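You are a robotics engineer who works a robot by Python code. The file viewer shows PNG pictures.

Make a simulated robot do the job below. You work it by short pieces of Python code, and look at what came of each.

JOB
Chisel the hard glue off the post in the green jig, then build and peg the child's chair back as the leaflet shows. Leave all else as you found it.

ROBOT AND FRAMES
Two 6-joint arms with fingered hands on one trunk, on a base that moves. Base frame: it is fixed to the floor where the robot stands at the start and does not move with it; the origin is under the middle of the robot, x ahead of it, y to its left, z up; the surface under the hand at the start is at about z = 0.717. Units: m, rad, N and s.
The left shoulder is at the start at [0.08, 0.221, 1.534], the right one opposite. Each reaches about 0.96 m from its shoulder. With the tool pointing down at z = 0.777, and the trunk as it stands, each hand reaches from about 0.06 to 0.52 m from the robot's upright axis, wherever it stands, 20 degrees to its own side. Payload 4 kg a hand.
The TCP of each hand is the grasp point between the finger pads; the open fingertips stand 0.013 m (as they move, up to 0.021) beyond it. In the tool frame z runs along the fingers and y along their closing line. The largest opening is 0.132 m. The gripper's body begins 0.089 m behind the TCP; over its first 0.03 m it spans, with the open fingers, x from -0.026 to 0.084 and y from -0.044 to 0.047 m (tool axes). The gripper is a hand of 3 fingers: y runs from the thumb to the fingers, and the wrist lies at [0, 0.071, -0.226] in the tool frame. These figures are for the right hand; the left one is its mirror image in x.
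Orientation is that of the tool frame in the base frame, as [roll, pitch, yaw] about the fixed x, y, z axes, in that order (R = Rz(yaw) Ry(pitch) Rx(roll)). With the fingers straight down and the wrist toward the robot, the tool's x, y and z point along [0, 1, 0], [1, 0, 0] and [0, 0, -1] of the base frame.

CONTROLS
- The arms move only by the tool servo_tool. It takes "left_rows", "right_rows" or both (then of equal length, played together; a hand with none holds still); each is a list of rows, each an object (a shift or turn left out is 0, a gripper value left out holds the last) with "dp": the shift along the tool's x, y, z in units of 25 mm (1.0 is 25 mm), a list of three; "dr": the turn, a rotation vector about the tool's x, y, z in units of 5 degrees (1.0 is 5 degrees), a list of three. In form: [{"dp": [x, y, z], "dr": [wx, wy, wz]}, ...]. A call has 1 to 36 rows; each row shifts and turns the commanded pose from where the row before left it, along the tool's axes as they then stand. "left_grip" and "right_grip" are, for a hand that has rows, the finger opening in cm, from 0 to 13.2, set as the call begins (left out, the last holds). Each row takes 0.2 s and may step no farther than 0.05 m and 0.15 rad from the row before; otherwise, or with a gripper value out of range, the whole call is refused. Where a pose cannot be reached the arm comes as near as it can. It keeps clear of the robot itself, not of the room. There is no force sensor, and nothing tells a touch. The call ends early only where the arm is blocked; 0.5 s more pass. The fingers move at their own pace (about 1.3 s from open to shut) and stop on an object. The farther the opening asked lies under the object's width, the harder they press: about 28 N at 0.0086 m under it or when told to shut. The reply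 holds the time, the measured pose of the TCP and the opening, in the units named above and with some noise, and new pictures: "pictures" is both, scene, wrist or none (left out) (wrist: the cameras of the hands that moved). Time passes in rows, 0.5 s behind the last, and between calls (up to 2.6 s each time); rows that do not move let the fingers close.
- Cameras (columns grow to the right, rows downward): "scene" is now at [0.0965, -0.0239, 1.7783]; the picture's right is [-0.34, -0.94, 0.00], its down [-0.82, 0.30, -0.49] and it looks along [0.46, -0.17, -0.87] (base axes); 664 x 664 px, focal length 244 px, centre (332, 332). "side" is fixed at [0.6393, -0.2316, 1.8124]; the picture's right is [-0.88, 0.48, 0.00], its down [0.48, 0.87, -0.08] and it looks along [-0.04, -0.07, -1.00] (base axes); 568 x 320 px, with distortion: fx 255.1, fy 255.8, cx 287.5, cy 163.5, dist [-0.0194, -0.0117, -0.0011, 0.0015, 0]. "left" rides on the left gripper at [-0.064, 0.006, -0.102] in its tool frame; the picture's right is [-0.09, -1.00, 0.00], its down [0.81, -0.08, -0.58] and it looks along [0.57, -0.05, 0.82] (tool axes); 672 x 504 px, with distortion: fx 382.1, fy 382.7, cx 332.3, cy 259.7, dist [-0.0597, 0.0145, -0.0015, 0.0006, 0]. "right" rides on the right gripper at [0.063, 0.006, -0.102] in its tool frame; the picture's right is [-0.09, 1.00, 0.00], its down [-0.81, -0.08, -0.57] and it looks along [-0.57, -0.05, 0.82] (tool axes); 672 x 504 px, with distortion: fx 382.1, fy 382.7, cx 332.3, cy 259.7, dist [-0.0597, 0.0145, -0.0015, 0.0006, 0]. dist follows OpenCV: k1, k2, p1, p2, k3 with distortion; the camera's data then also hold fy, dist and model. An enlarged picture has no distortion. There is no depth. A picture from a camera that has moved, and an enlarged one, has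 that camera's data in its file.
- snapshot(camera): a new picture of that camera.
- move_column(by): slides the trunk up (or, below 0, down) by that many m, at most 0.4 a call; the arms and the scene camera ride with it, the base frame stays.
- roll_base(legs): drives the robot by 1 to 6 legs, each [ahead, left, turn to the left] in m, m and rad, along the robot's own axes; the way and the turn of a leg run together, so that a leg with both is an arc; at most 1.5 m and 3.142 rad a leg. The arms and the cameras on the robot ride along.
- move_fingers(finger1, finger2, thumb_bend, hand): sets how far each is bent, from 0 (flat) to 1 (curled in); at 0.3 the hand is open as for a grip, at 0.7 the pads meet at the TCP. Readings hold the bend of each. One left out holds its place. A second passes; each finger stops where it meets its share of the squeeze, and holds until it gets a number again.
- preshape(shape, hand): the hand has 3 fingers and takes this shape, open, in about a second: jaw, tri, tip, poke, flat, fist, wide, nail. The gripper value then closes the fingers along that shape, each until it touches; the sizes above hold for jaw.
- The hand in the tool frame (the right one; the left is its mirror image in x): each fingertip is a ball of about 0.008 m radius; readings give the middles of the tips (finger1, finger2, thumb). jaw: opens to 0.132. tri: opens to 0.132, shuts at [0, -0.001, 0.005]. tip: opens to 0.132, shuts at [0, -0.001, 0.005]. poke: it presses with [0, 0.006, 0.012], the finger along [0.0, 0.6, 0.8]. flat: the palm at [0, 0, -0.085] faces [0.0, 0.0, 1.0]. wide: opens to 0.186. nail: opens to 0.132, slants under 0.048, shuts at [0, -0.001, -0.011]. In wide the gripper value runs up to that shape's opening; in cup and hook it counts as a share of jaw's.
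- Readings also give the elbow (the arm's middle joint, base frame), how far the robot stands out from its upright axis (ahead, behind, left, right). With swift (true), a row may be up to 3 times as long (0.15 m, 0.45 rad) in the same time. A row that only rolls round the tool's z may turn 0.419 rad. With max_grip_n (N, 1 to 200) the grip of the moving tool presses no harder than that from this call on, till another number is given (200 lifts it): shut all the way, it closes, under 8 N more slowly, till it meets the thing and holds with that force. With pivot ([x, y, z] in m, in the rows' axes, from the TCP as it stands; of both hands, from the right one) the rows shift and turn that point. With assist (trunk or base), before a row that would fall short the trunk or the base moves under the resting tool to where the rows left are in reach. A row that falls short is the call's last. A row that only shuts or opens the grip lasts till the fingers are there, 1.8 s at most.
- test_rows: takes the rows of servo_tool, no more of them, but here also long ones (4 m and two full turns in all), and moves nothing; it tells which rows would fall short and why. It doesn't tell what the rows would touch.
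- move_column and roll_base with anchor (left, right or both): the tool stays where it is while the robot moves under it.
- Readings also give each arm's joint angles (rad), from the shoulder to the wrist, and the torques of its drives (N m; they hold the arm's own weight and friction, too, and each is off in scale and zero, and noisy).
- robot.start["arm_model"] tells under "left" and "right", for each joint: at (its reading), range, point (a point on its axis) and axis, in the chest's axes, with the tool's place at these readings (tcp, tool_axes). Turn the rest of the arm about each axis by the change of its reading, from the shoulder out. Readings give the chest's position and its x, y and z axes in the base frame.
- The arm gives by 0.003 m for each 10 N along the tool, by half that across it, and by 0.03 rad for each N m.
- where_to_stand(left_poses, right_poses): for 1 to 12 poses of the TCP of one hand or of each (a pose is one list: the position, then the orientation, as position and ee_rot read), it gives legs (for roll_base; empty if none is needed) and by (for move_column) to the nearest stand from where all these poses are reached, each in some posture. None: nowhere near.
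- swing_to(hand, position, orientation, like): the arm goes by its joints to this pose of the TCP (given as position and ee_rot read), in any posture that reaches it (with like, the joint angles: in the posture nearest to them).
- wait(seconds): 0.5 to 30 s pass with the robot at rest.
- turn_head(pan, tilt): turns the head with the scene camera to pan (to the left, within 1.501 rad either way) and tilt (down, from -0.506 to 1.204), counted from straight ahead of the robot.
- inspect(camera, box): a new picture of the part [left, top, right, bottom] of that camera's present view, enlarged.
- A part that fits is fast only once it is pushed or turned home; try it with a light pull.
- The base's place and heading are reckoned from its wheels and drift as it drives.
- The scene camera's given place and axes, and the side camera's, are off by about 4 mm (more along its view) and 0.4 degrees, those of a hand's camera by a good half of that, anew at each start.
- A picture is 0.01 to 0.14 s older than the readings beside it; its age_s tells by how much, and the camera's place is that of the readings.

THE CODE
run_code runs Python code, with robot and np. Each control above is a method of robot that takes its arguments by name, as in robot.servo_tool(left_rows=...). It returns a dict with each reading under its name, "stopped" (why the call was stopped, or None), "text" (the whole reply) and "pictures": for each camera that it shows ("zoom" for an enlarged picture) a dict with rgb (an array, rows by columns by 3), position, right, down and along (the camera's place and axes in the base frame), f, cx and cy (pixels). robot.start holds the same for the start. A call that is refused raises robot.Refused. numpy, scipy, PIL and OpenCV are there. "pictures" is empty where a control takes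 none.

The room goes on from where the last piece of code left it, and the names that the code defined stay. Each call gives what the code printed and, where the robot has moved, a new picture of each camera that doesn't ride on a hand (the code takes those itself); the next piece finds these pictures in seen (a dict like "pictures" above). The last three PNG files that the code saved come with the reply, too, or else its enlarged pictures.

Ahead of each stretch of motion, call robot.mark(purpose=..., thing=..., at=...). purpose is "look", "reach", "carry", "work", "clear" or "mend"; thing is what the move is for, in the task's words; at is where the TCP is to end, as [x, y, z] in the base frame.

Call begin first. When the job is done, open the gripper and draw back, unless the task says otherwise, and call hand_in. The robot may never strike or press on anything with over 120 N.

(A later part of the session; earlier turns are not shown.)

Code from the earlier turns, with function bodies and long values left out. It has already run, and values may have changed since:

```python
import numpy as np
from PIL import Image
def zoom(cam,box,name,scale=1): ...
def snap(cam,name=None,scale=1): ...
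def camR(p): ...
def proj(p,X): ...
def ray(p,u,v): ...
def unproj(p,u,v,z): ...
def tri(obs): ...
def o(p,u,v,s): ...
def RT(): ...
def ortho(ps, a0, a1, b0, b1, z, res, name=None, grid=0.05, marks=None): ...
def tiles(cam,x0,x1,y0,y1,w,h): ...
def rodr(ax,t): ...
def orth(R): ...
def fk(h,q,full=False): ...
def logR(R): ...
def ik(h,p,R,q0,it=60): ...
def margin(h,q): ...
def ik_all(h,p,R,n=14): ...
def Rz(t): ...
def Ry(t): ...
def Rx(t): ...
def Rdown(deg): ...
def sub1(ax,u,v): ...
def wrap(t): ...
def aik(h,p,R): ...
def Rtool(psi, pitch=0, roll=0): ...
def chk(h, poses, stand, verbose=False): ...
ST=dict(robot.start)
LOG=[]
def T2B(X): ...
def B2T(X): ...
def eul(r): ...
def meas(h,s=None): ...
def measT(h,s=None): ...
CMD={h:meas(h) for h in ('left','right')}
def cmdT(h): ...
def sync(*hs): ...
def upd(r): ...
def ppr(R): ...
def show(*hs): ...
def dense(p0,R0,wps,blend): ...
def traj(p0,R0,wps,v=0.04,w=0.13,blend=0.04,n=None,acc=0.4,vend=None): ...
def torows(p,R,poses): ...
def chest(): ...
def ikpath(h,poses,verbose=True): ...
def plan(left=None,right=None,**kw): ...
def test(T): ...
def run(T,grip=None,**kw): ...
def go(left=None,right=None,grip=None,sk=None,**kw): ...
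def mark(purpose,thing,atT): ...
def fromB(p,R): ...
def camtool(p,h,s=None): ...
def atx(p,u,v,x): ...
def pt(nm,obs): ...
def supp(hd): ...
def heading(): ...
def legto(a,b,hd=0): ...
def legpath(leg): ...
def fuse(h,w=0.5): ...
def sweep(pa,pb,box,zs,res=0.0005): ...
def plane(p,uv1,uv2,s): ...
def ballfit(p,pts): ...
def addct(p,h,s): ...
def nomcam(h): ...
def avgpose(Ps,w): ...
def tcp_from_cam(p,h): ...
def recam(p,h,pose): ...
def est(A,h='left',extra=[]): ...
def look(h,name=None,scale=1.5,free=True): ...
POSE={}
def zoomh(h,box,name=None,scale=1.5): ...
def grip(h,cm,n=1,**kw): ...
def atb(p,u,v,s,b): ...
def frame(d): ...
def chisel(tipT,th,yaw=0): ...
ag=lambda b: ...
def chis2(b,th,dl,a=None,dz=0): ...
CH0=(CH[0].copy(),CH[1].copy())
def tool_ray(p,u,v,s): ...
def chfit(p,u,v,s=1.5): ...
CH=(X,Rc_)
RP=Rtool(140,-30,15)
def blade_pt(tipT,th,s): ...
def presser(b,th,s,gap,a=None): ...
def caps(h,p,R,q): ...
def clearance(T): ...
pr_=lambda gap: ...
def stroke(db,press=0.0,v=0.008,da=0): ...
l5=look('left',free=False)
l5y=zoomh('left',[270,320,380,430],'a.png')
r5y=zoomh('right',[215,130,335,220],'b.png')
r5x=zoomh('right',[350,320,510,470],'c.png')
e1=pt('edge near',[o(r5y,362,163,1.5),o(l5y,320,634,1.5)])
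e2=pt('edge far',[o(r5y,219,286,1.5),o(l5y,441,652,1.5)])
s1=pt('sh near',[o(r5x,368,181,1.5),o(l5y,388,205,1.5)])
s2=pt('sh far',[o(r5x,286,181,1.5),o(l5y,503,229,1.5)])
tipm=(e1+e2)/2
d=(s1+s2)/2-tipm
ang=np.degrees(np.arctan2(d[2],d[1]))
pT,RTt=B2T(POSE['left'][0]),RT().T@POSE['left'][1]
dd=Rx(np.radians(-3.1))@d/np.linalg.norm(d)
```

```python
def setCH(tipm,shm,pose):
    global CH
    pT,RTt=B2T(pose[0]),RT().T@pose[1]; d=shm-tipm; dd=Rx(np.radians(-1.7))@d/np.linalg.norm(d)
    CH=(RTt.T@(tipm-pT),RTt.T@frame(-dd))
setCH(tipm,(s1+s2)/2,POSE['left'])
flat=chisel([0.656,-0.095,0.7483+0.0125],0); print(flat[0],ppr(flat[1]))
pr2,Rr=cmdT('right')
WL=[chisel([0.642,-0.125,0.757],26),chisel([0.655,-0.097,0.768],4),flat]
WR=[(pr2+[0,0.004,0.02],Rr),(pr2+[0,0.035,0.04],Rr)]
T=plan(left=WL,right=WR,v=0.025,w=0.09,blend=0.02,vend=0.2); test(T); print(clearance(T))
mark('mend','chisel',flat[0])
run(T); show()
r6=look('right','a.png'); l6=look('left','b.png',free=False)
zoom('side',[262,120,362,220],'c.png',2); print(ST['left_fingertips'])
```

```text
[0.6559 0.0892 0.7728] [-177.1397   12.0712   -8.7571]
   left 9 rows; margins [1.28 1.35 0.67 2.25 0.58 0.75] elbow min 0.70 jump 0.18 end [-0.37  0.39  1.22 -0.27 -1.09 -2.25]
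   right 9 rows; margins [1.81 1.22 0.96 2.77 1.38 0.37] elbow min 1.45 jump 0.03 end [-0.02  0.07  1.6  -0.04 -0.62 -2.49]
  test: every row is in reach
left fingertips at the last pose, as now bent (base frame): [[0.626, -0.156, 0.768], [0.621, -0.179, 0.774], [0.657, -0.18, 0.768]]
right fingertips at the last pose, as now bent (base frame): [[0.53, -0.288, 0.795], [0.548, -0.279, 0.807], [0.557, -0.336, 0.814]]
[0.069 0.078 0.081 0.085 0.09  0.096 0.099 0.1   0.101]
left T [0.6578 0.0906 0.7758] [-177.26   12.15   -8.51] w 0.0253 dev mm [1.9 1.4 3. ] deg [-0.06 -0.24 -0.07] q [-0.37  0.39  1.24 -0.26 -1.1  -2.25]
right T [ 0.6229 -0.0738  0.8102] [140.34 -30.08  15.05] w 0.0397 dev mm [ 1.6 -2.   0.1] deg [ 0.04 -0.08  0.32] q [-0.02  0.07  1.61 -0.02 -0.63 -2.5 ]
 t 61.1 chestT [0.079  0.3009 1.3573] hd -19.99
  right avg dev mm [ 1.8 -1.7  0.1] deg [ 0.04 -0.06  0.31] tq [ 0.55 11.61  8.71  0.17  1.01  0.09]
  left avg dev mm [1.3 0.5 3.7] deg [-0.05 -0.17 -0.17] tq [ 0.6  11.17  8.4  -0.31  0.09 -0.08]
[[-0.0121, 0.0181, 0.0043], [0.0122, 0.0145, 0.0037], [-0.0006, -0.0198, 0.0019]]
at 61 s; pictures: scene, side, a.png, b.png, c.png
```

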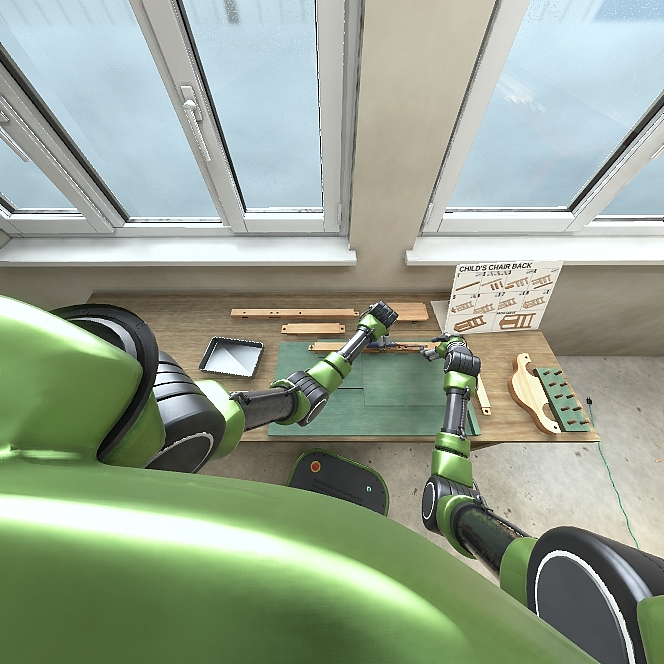

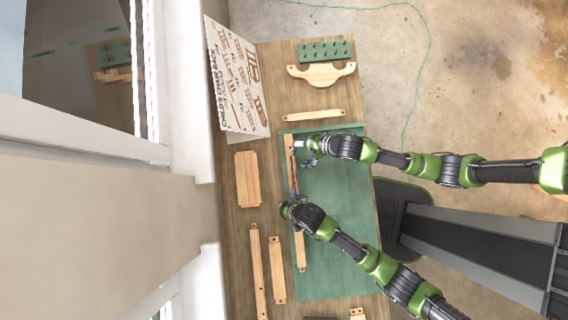

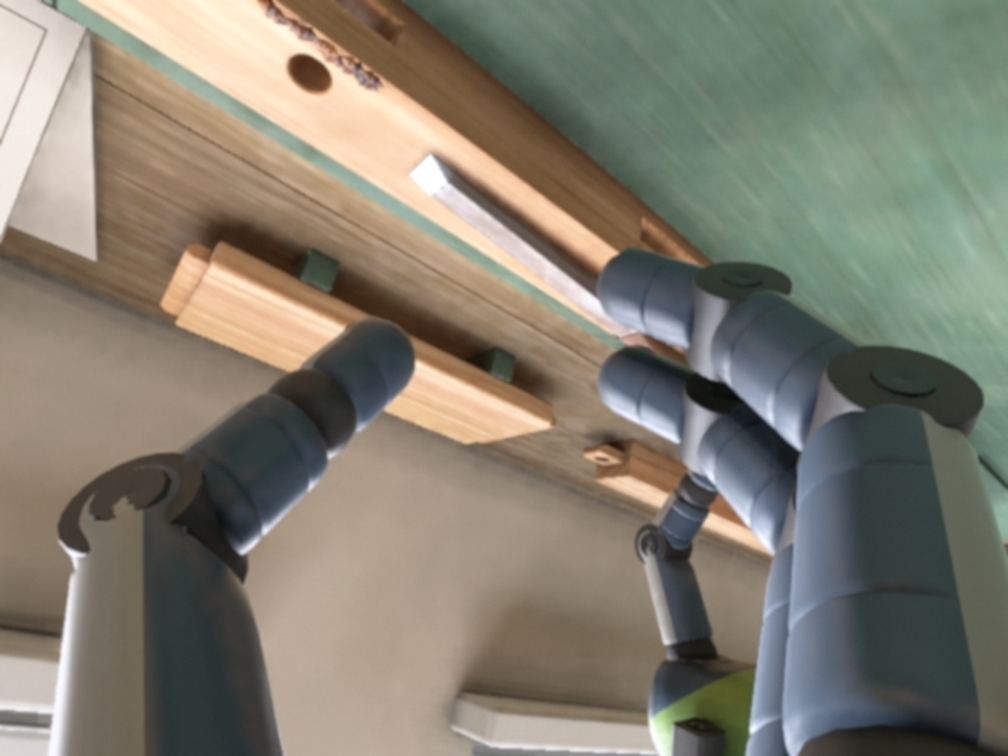

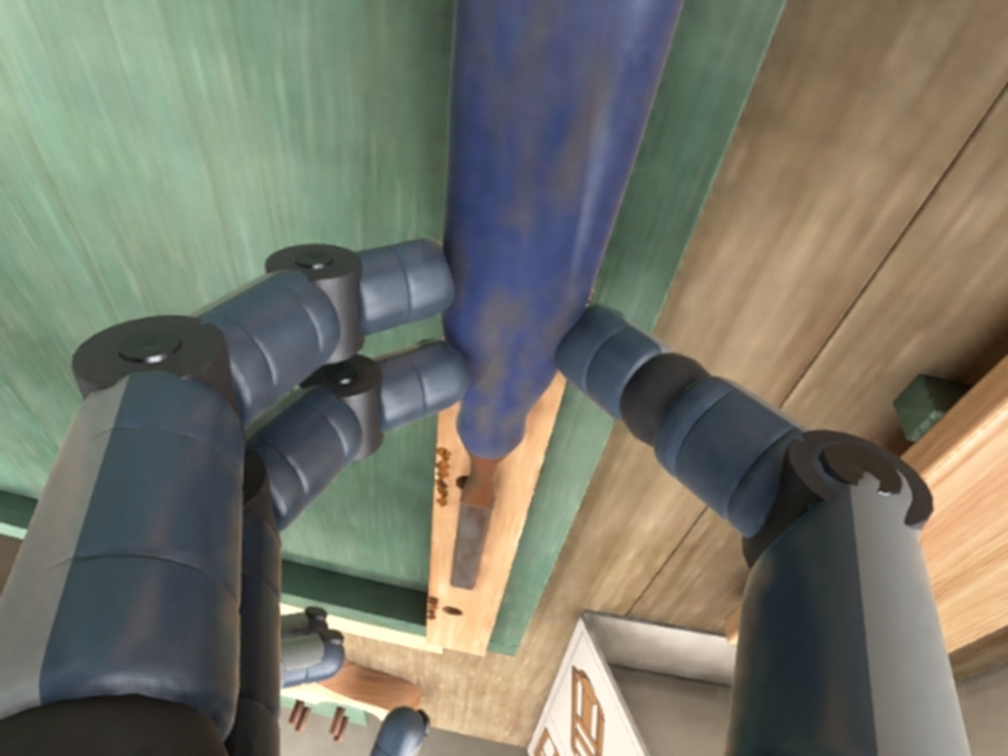

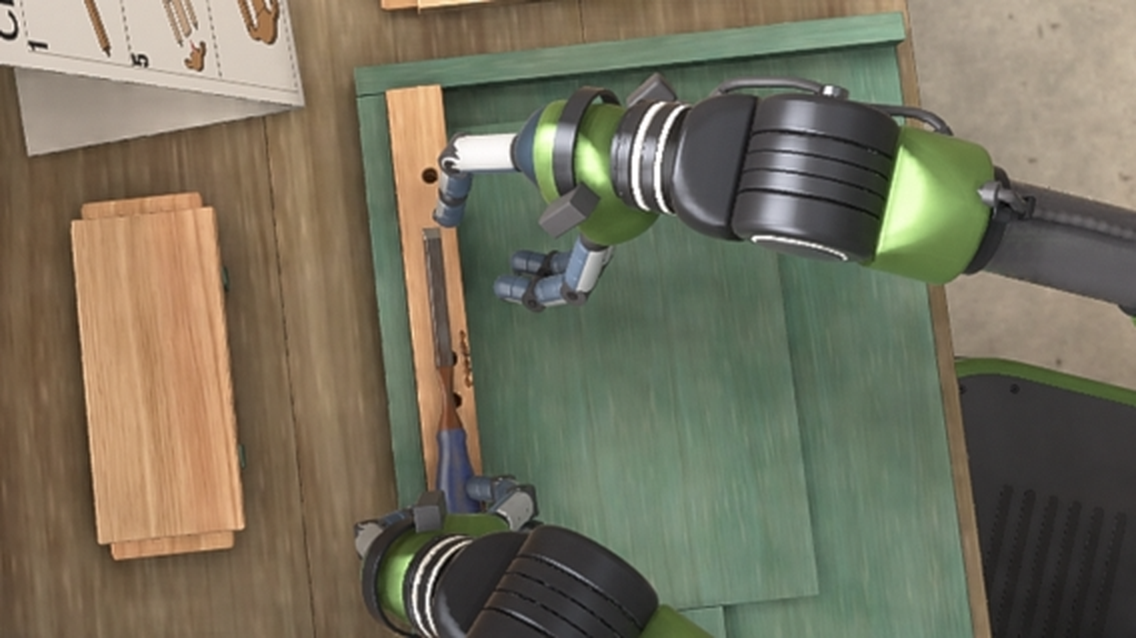

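```python
r=grip('left',4.4); show('left')
l7=look('left','a.png'); l7z=zoomh('left',[260,290,380,440],'b.png'); r7=look('right'); r7z=zoomh('right',[250,80,450,240],'c.png')
```

```text
left T [0.6585 0.0881 0.7729] [-177.2    12.03   -8.63] w 0.0442 dev mm [ 2.5 -1.1  0.1] deg [ 0.05 -0.12 -0.03] q [-0.37  0.39  1.23 -0.27 -1.1  -2.25]
 t 63.1 chestT [0.0796 0.3008 1.3572] hd -19.99
  left avg dev mm [ 1.  -0.8  0.4] deg [ 0.1  -0.13 -0.08] tq [-0.93 11.98  9.42 -0.2   0.19  0.18]
  right avg dev mm [ 2.2 -1.9  0.1] deg [ 0.07 -0.02  0.31] tq [ 0.68 10.97  8.81  0.1   0.97  0.11]
at 63 s; pictures: scene, side, a.png, b.png, c.png
```

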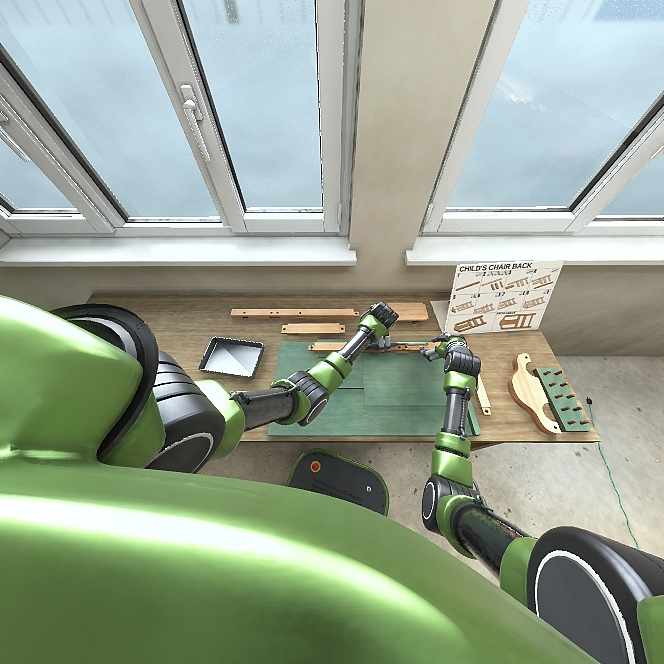

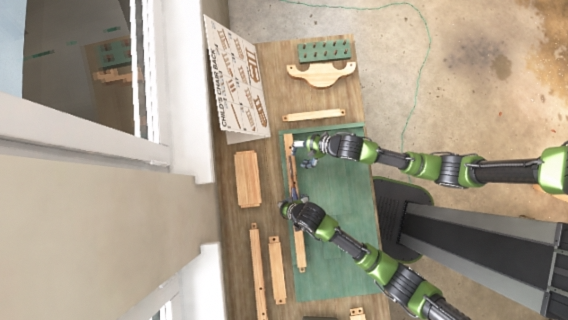

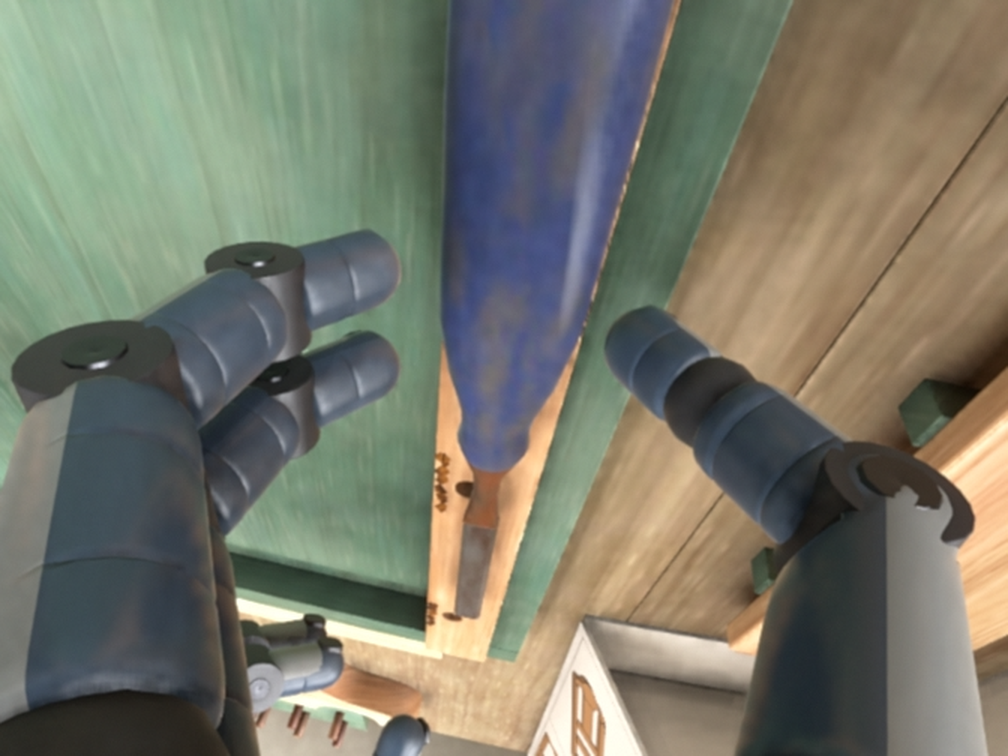

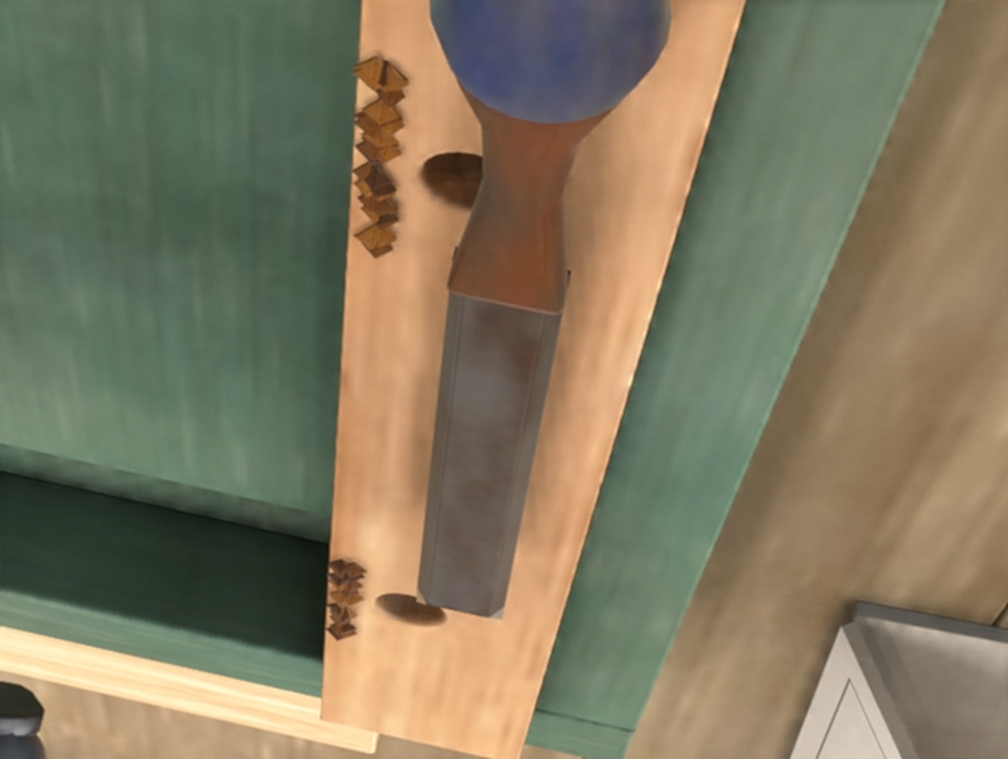

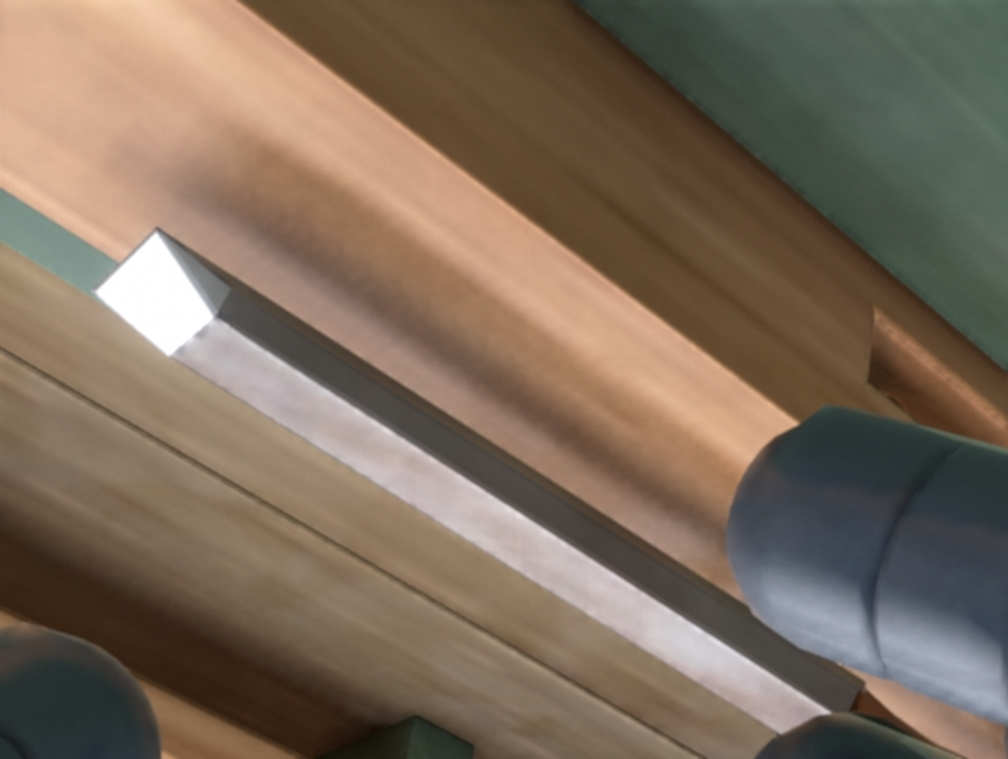

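```python
e1=pt('edge near',[o(r7z,157,229,1.5),o(l7z,417,602,1.5)])
e2=pt('edge far',[o(r7z,93,291,1.5),o(l7z,502,617,1.5)])
s1=pt('sh near',[o(r7z,851,709,1.5),o(l7z,466,296,1.5)])
print(atb(l7z,449,290,1.5,s1[1]),atb(l7z,561,312,1.5,s1[1]))
hs=[B2T(unproj(*o(l7,u,v,1.5),0.7625)) for u,v in ((450,10),(670,10),(443,200),(617,200))]; print(np.array(hs))
print('glue2',[B2T(unproj(*o(l7z,u,v,1.5),0.7483)) for u,v in ((378,56),(353,71),(410,82),(378,256))])
print('hole3',[B2T(unproj(*o(l7z,u,v,1.5),0.7483)) for u,v in ((420,175),)],'front edge',[B2T(unproj(*o(l7z,u,v,1.5),0.7483)) for u,v in ((361,2),(321,719))],'far',[B2T(unproj(*o(l7z,u,v,1.5),0.7483)) for u,v in ((746,2),(520,755))])
```

```text
edge near [ 0.6526 -0.0922  0.7597] [array([-4. ,  3.8]), array([-1.7, -3.1])]
edge far [ 0.6646 -0.0921  0.7594] [array([-2.9,  2.9]), array([-1.3, -2.5])]
sh near [ 0.6535 -0.0006  0.7637] [array([-5.7,  3.5]), array([-4.6, -5.6])]
[ 0.6526 -0.0006  0.7642] [ 0.6639 -0.0006  0.7641]
[[0.6407 0.1445 0.7625]
 [0.6726 0.1494 0.7625]
 [0.6409 0.1128 0.7625]
 [0.6726 0.1193 0.7625]]
glue2 [array([0.6409, 0.0137, 0.7483]), array([0.6385, 0.0103, 0.7483]), array([0.6444, 0.0104, 0.7483]), array([ 0.6423, -0.0246,  0.7483])]
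hole3 [array([ 0.6463, -0.0061,  0.7483])] front edge [array([0.6389, 0.0219, 0.7483]), array([ 0.6378, -0.1859,  0.7483])] far [array([0.6749, 0.0336, 0.7483]), array([ 0.6736, -0.1822,  0.7483])]
at 63 s; pictures: none, as the robot has not moved
```

```python
Rg=Rtool(180.5,10,-5); pg=np.array([0.6567,0.116,0.760])-Rg[:,2]*0.005
CMD['left']=POSE['left']; CMD['right']=avgpose([CMD['right'],POSE['right']],[0.2,1])
mark('mend','chisel',pg)
go(left=[(pg+[0,-0.003,0.003],Rg),(pg,Rg)],v=0.012); show('left')
r=grip('left',0.0); show('left'); print(ST['left_fingertips'])
l8=look('left','a.png',free=False); l8z=zoomh('left',[260,320,380,470],'b.png'); r8=look('right'); r8z=zoomh('right',[250,80,450,240],'c.png')
```

```text
left T [0.6585 0.1156 0.7664] [-179.44   10.03   -4.85] w 0.0442 dev mm [ 1.4 -1.3  1.5] deg [-0.03 -0.15  0.09] q [-0.36  0.32  1.3  -0.32 -1.07 -2.29]
 t 64.4 chestT [0.0795 0.301  1.3572] hd -19.99
left T [0.6568 0.1174 0.7652] [-179.44    9.91   -4.85] w 0.028 dev mm [-0.3  0.6  0.3] deg [ 0.09 -0.15  0.09] q [-0.36  0.32  1.31 -0.32 -1.07 -2.29]
 t 66.1 chestT [0.078  0.301  1.3558] hd -19.99
[[-0.0128, 0.0205, 0.0051], [0.0126, 0.0196, 0.0052], [0.001, -0.0207, 0.0021]]
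  left avg dev mm [ 0.1  0.4 -0.1] deg [ 0.09 -0.13  0.01] tq [-0.38 11.91 10.25 -0.22  0.36  0.22]
  right avg dev mm [ 1.3 -1.   0.1] deg [ 0.01 -0.06  0.18] tq [ 0.71 10.81  8.98  0.13  0.97  0.11]
at 66 s; pictures: scene, side, a.png, b.png, c.png
```

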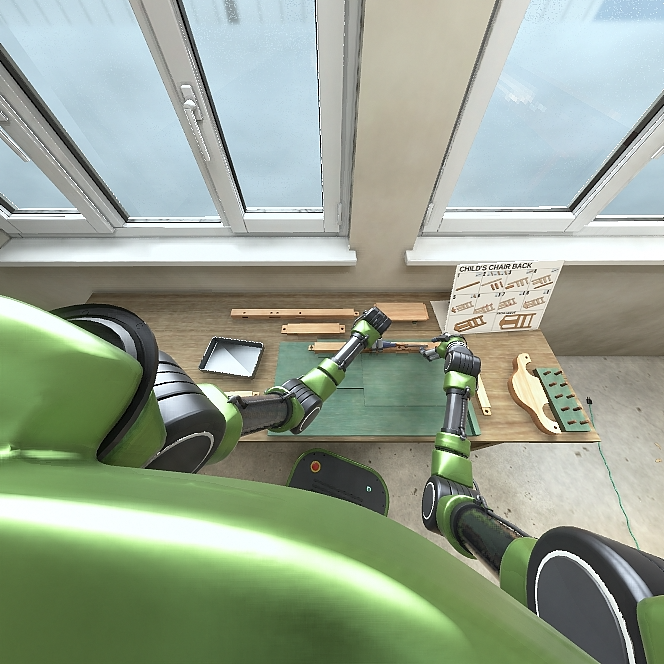

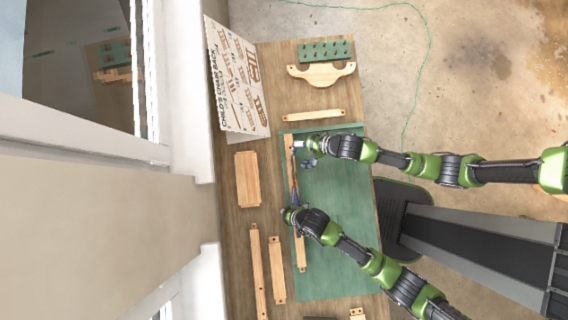

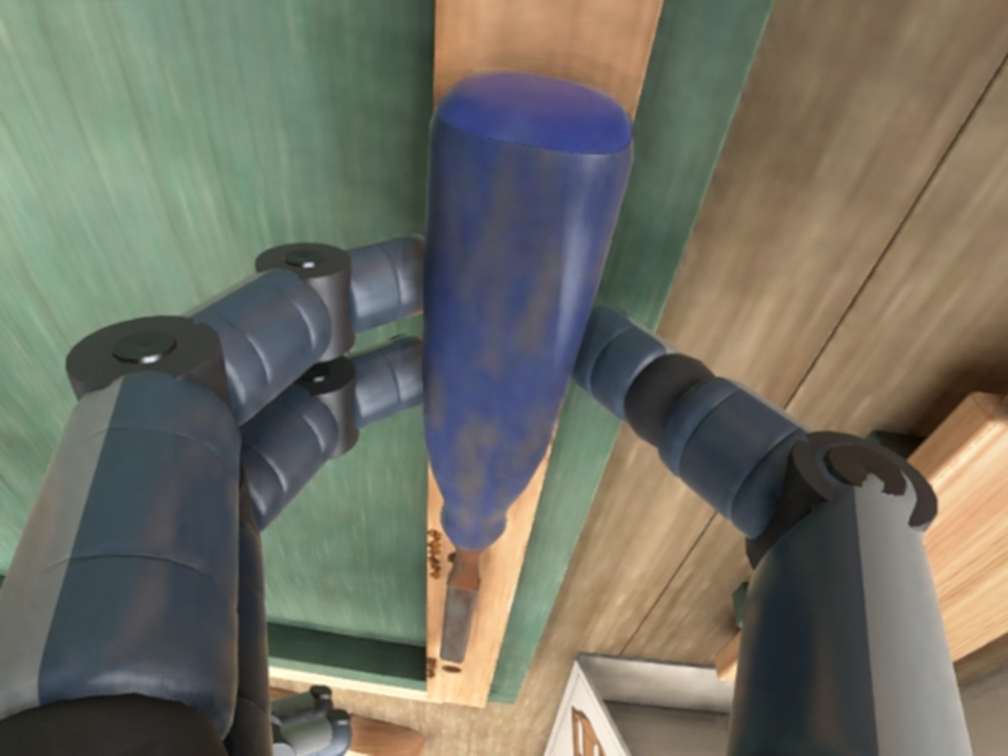

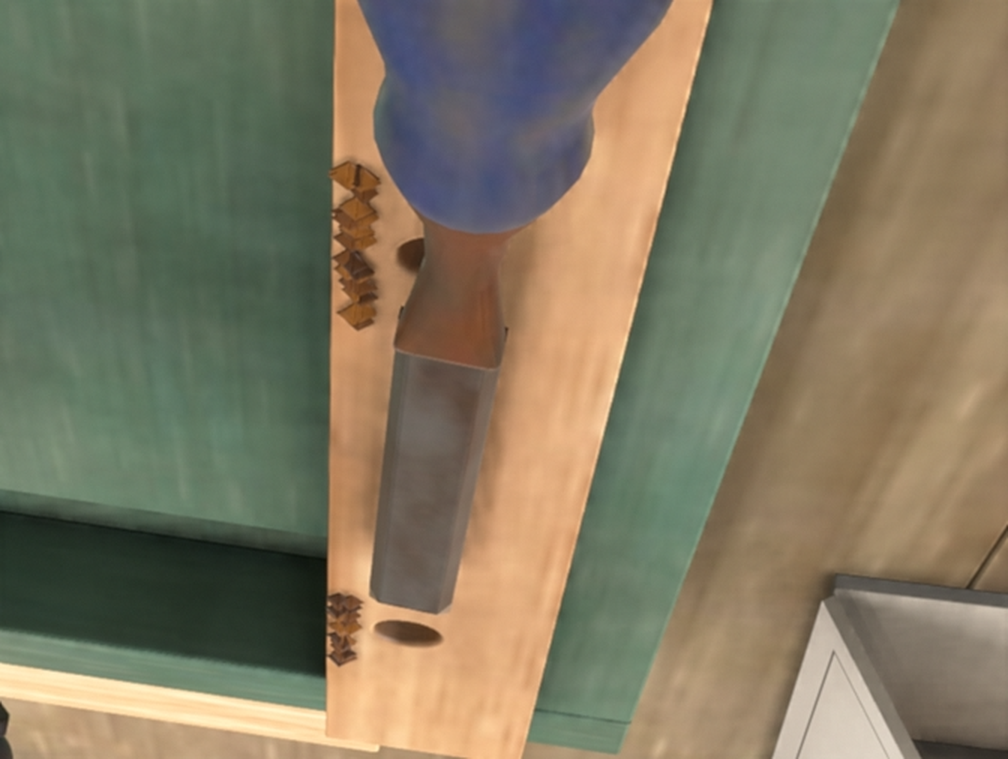

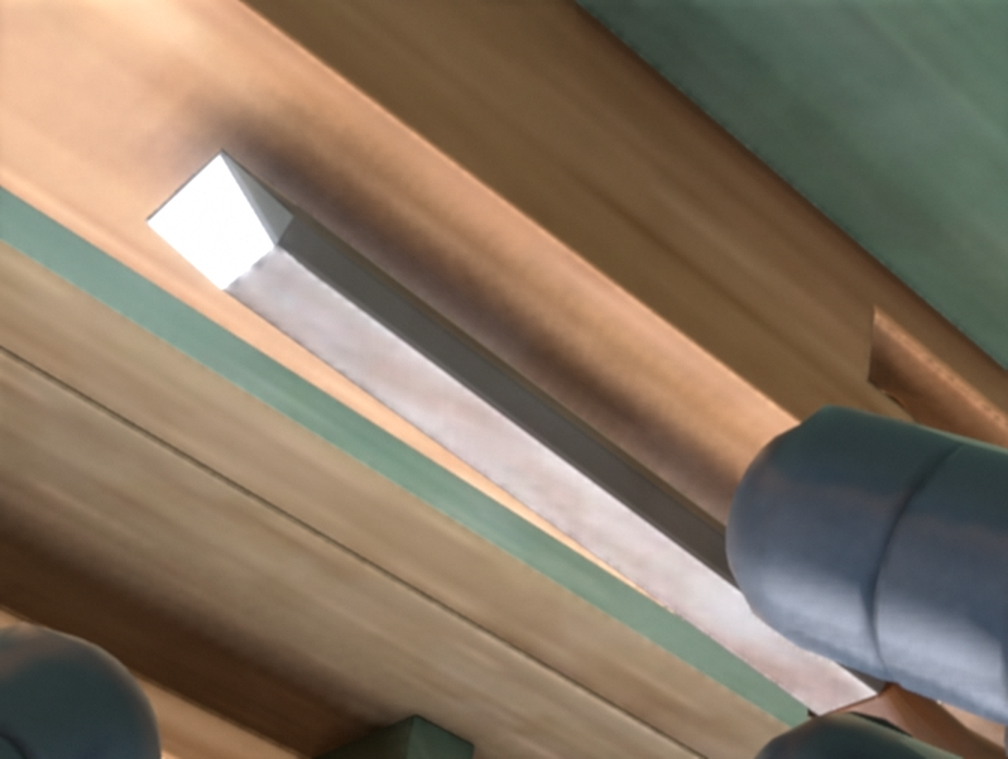

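```python
e1=pt('edge near',[o(r8z,223,150,1.5),o(l8z,370,600,1.5)])
e2=pt('edge far',[o(r8z,147,219,1.5),o(l8z,451,610,1.5)])
s1=pt('sh near',[o(r8z,877,695,1.5),o(l8z,410,354,1.5)])
s2=pt('sh far',[o(r8z,812,716,1.5),o(l8z,487,368,1.5)])
print(atb(l8z,394,348,1.5,s1[1]),atb(l8z,500,368,1.5,s1[1]))
setCH((e1+e2)/2,(s1+s2)/2,POSE['left']); print(CH)
def chisel(tipT,th,yaw=0,roll=0):
    d=Rz(np.radians(yaw))@np.array([0,-np.cos(np.radians(th)),-np.sin(np.radians(th))]); R=frame(d)@Rx(np.radians(roll))@CH[1].T
    return np.array(tipT)-R@CH[0],R
ZP=0.7483
for rl in (0,3):
    p,R=chisel([0.64,0.03,ZP],24,0,rl); print(p,ppr(R),p+R@(CH[0]+CH[1]@[0,0.006,0]))
```

```text
edge near [ 0.6452 -0.0916  0.7551] [array([-1.6,  1.6]), array([-0.8, -1.1])]
edge far [ 0.6572 -0.0919  0.755 ] [array([ 0. , -0.1]), array([0., 0.])]
sh near [0.6499 0.0003 0.7619] [array([ 1.3, -0.9]), array([1.1, 1.2])]
sh far [ 0.6585 -0.0004  0.7621] [array([ 2. , -1.5]), array([1.7, 2. ])]
[0.6479 0.0003 0.7613] [0.6596 0.0003 0.7619]
(array([0.2042, 0.0039, 0.046 ]), array([[ 0.9753,  0.0405,  0.2169],
       [ 0.0226, -0.9962,  0.0847],
       [ 0.2195, -0.0777, -0.9725]]))
[0.6391 0.2212 0.8336] [-177.6297  -11.4515   -3.9895] [0.646  0.03   0.7483]
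[0.6391 0.2212 0.8335] [-178.2976  -11.3541   -1.1955] [0.646  0.0299 0.7486]
at 66 s; pictures: none, as the robot has not moved
```

```python
th=24; nB=np.array([0,-np.sin(np.radians(th)),np.cos(np.radians(th))])
topB=np.array([0.6405,0.032,ZP])+0.04*np.array([0,np.cos(np.radians(th)),np.sin(np.radians(th))])+0.0045*nB
pl_,Rl=cmdT('left'); pr2,Rr=cmdT('right')
WL=[(pl_+[0,0.01,0.025],Rl),chisel([0.641,0.02,ZP+0.018],th,0,1.5),chisel([0.640,0.032,ZP+0.002],th,0,1.5)]
WR=[(pr_(0.012)[0]+[0,-0.05,0.03],RP),pr_(0.012)]
T=plan(left=WL,right=WR,v=0.03,w=0.09,blend=0.02,vend=0.2); test(T); print(clearance(T))
mark('carry','chisel',WL[-1][0])
run(T); show()
l9=look('left',free=False); l9z=zoomh('left',[250,370,380,504],'a.png'); r9=look('right','b.png'); r9z=zoomh('right',[60,20,400,350],'c.png')
```

```text
left 9 rows; margins [1.5  1.4  0.96 2.3  0.52 0.49] elbow min 1.34 jump 0.09 end [-0.36  0.25  1.6  -0.56 -1.46 -2.51]
   right 9 rows; margins [1.47 1.16 0.89 2.29 1.32 0.55] elbow min 1.60 jump 0.10 end [-0.39  0.01  1.6  -0.57 -0.68 -1.86]
  test: every row is in reach
left fingertips at the last pose, as now bent (base frame): [[0.661, -0.023, 0.834], [0.653, -0.045, 0.829], [0.695, -0.049, 0.833]]
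right fingertips at the last pose, as now bent (base frame): [[0.586, -0.148, 0.769], [0.604, -0.139, 0.781], [0.613, -0.196, 0.789]]
[0.119 0.107 0.096 0.085 0.077 0.075 0.076 0.073 0.072]
left T [0.6386 0.2237 0.8365] [-178.17  -11.46   -2.55] w 0.028 dev mm [-0.5  0.4  0.9] deg [ 0.06 -0.03 -0.22] q [-0.36  0.24  1.61 -0.56 -1.46 -2.51]
right T [0.622  0.0752 0.7861] [140.29 -30.08  14.93] w 0.0397 dev mm [ 2.6 -3.   1.4] deg [ 0.1  -0.01  0.32] q [-0.39  0.01  1.61 -0.55 -0.68 -1.88]
 t 69.2 chestT [0.0779 0.3019 1.3573] hd -19.99
  left avg dev mm [-0.9  0.2  1.3] deg [ 0.05 -0.03 -0.21] tq [-0.17 10.78 10.36 -0.51  0.18  0.02]
  right avg dev mm [ 2.3 -2.9  1.4] deg [ 0.09 -0.02  0.33] tq [ 1.03  9.41  9.1  -0.1   0.95  0.11]
at 69 s; pictures: scene, side, a.png, b.png, c.png
```

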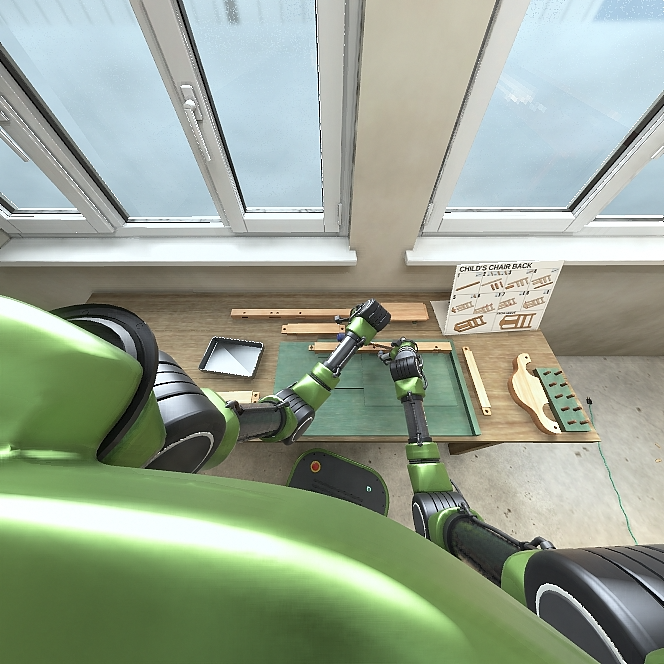

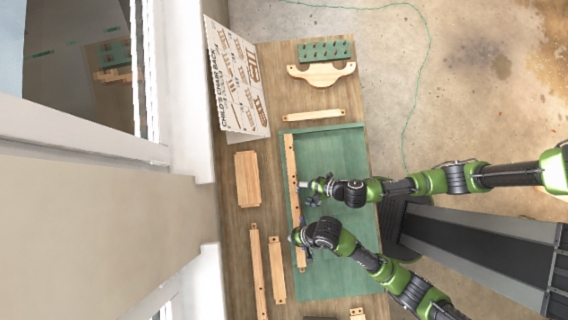

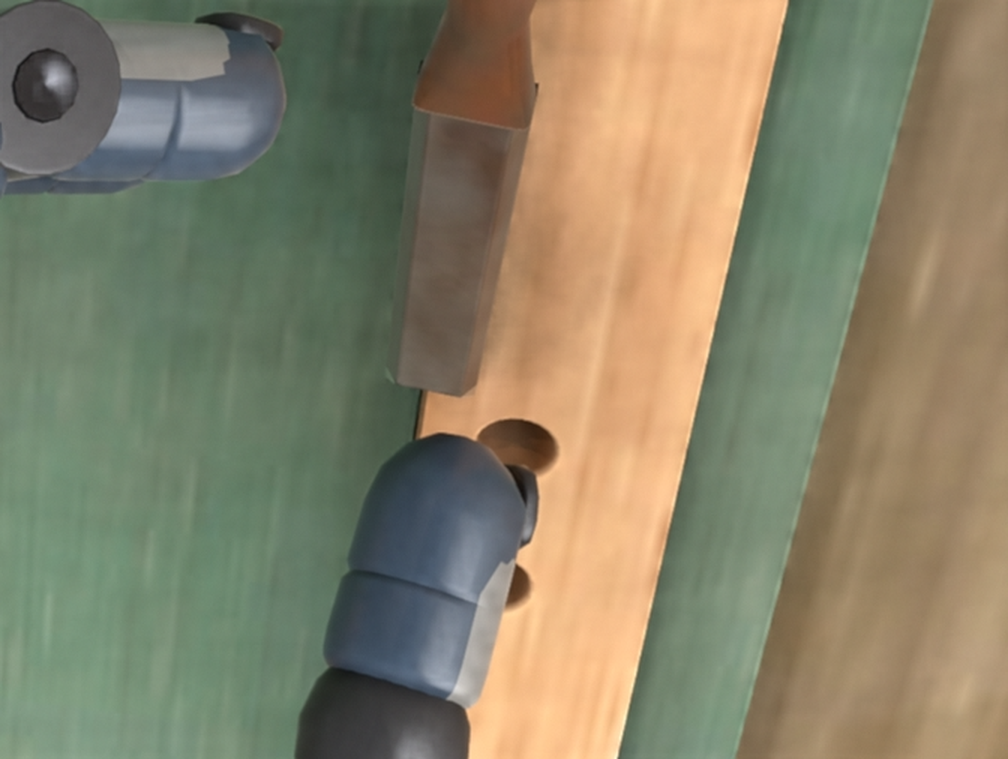

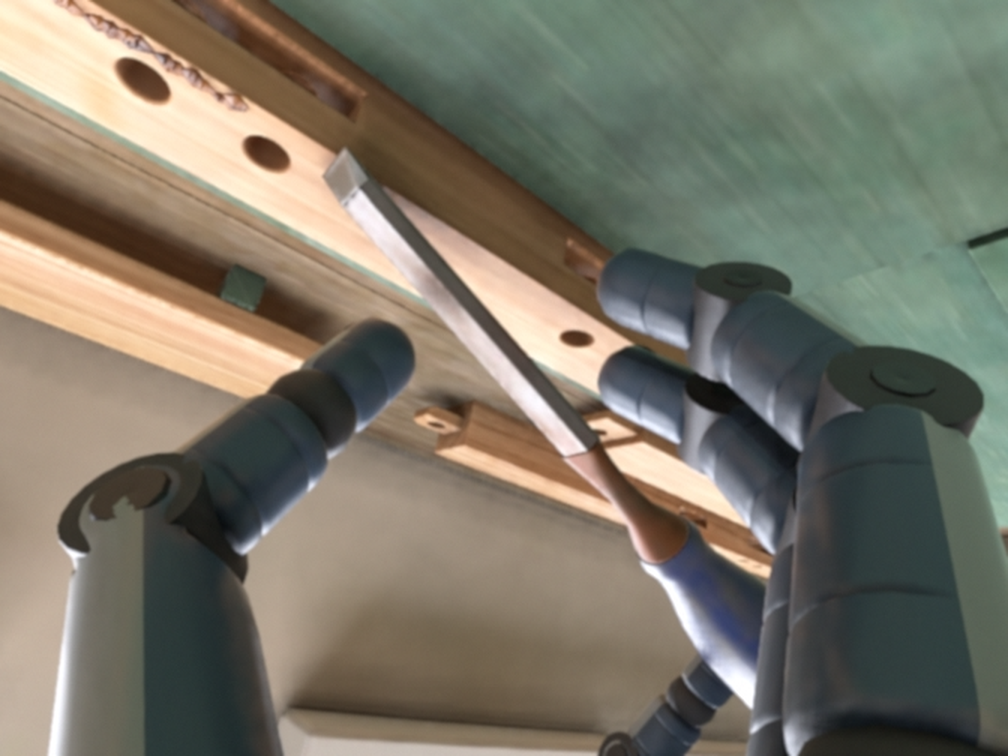

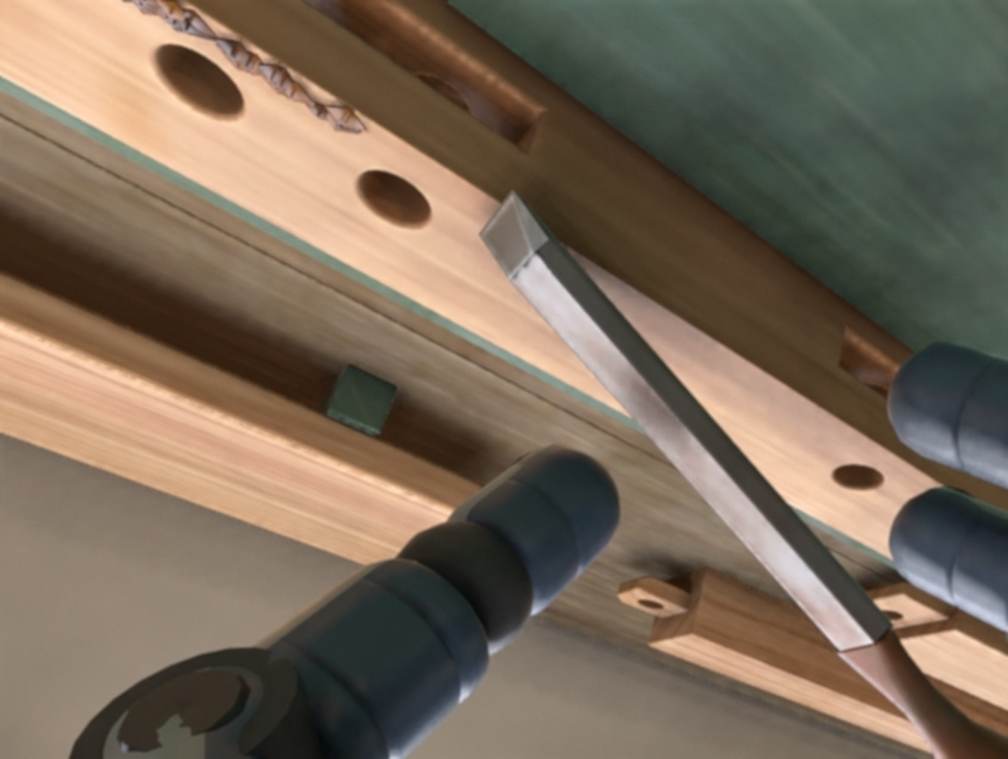

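```python
CMD['right']=avgpose([CMD['right'],meas('right'),tcp_from_cam(snap('right'),'right')],[0.2,1,1]); POSE['right']=CMD['right']
r9z=recam(r9z,'right',POSE['right'])
e1=pt('edge near',[o(r9z,513,192,1.5),o(l9z,387,378,1.5)])
e2=pt('edge far',[o(r9z,479,235,1.5),o(l9z,476,394,1.5)])
s1=pt('sh near',[o(r9z,874,642,1.5),o(l9z,430,113,1.5)])
s2=pt('sh far',[o(r9z,839,652,1.5),o(l9z,514,128,1.5)])
pt('hole2',[o(r9z,394,198,1.5),o(l9z,517,447,1.5)])
thb=pt('thumb',[o(r9z,560,507,1.5),o(l9z,443,513,1.5)])
print('thumb model',B2T(POSE['right'][0]+POSE['right'][1]@np.array(ST['right_fingertips'][2])))
d=(s1+s2)/2-(e1+e2)/2; ang=np.degrees(np.arctan2(d[2],d[1]))-3.1; print(ang)
```

```text
edge near [0.6329 0.0328 0.7508] [array([ 1.5, -0.8]), array([0.9, 1.8])]
edge far [0.6448 0.0325 0.7514] [array([ 1.4, -0.7]), array([0.8, 1.8])]
sh near [0.6346 0.1153 0.7909] [array([ 2. , -0.8]), array([2.4, 3.2])]
sh far [0.643  0.1152 0.7917] [array([ 2.4, -1.1]), array([2.9, 4.3])]
hole2 [0.6515 0.0203 0.7486] [array([ 1.3, -0.7]), array([0.7, 1.6])]
thumb [0.6417 0.0561 0.7883] [array([ 3.2, -2. ]), array([1.9, 5.1])]
thumb model [0.6428 0.0556 0.79  ]
22.844320596353466
at 69 s; pictures: none, as the robot has not moved
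```

```python
th=23.6; nB=np.array([0,-np.sin(np.radians(th)),np.cos(np.radians(th))]); topB=np.array([0.6398,0.0675,0.7687])
mark('work','glue on the post',cmdT('left')[0]+[0,-0.075,0])
pl_,Rl=cmdT('left')
go(right=[pr_(-0.0055)],left=[(pl_+[0.0005,0,-0.002],Rl)],v=0.007); show()
r10=look('right',free=False); r10z=zoomh('right',[60,20,400,350],'a.png')
stroke(-0.075,0.0005,v=0.007); show()
r11=look('right','b.png',free=False); l11=look('left','c.png',free=False)
```

```text
left T [0.6401 0.2236 0.833 ] [-178.23  -11.52   -2.73] w 0.0281 dev mm [ 0.5  0.4 -0.6] deg [ 0.11  0.14 -0.24] q [-0.36  0.24  1.6  -0.56 -1.46 -2.51]
right T [0.6181 0.0876 0.7712] [140.   -29.97  15.73] w 0.0419 dev mm [-0.6  1.5  2.4] deg [-0.43 -0.46 -0.37] q [-0.42  0.    1.57 -0.65 -0.66 -1.76]
 t 70.7 chestT [0.0774 0.3021 1.3573] hd -19.99
  right avg dev mm [-0.4  0.9  2.4] deg [-0.37 -0.49 -0.39] tq [-0.89  6.58  6.58  0.51  0.39  0.09]
   left 13 rows; margins [1.4  1.41 0.98 2.26 0.55 0.5 ] elbow min 1.38 jump 0.02 end [-0.47  0.39  1.38 -0.6  -1.46 -2.38]
   right 13 rows; margins [1.46 1.17 1.02 2.24 1.36 0.92] elbow min 1.53 jump 0.03 end [-0.22  0.02  1.53 -0.38 -0.55 -2.09]
0.07
left T [0.6403 0.1499 0.835 ] [-178.35  -11.52   -2.61] w 0.0281 dev mm [1.  1.6 1.4] deg [ 0.12  0.02 -0.38] q [-0.47  0.38  1.4  -0.6  -1.46 -2.39]
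right T [0.6173 0.0116 0.7702] [140.06 -30.19  15.68] w 0.0398 dev mm [-1.   0.3  1.9] deg [-0.23 -0.57 -0.28] q [-0.23  0.01  1.56 -0.4  -0.55 -2.06]
 t 73.7 chestT [0.0777 0.3011 1.3568] hd -19.99
  right avg dev mm [-0.4  0.4  2.2] deg [-0.26 -0.61 -0.29] tq [-0.47  5.88  5.    0.4  -0.07  0.05]
  left avg dev mm [0.3 1.6 0.3] deg [ 0.14  0.1  -0.4 ] tq [-2.55 14.14 10.72 -0.04  0.6   0.81]
at 74 s; pictures: scene, side, a.png, b.png, c.png
```

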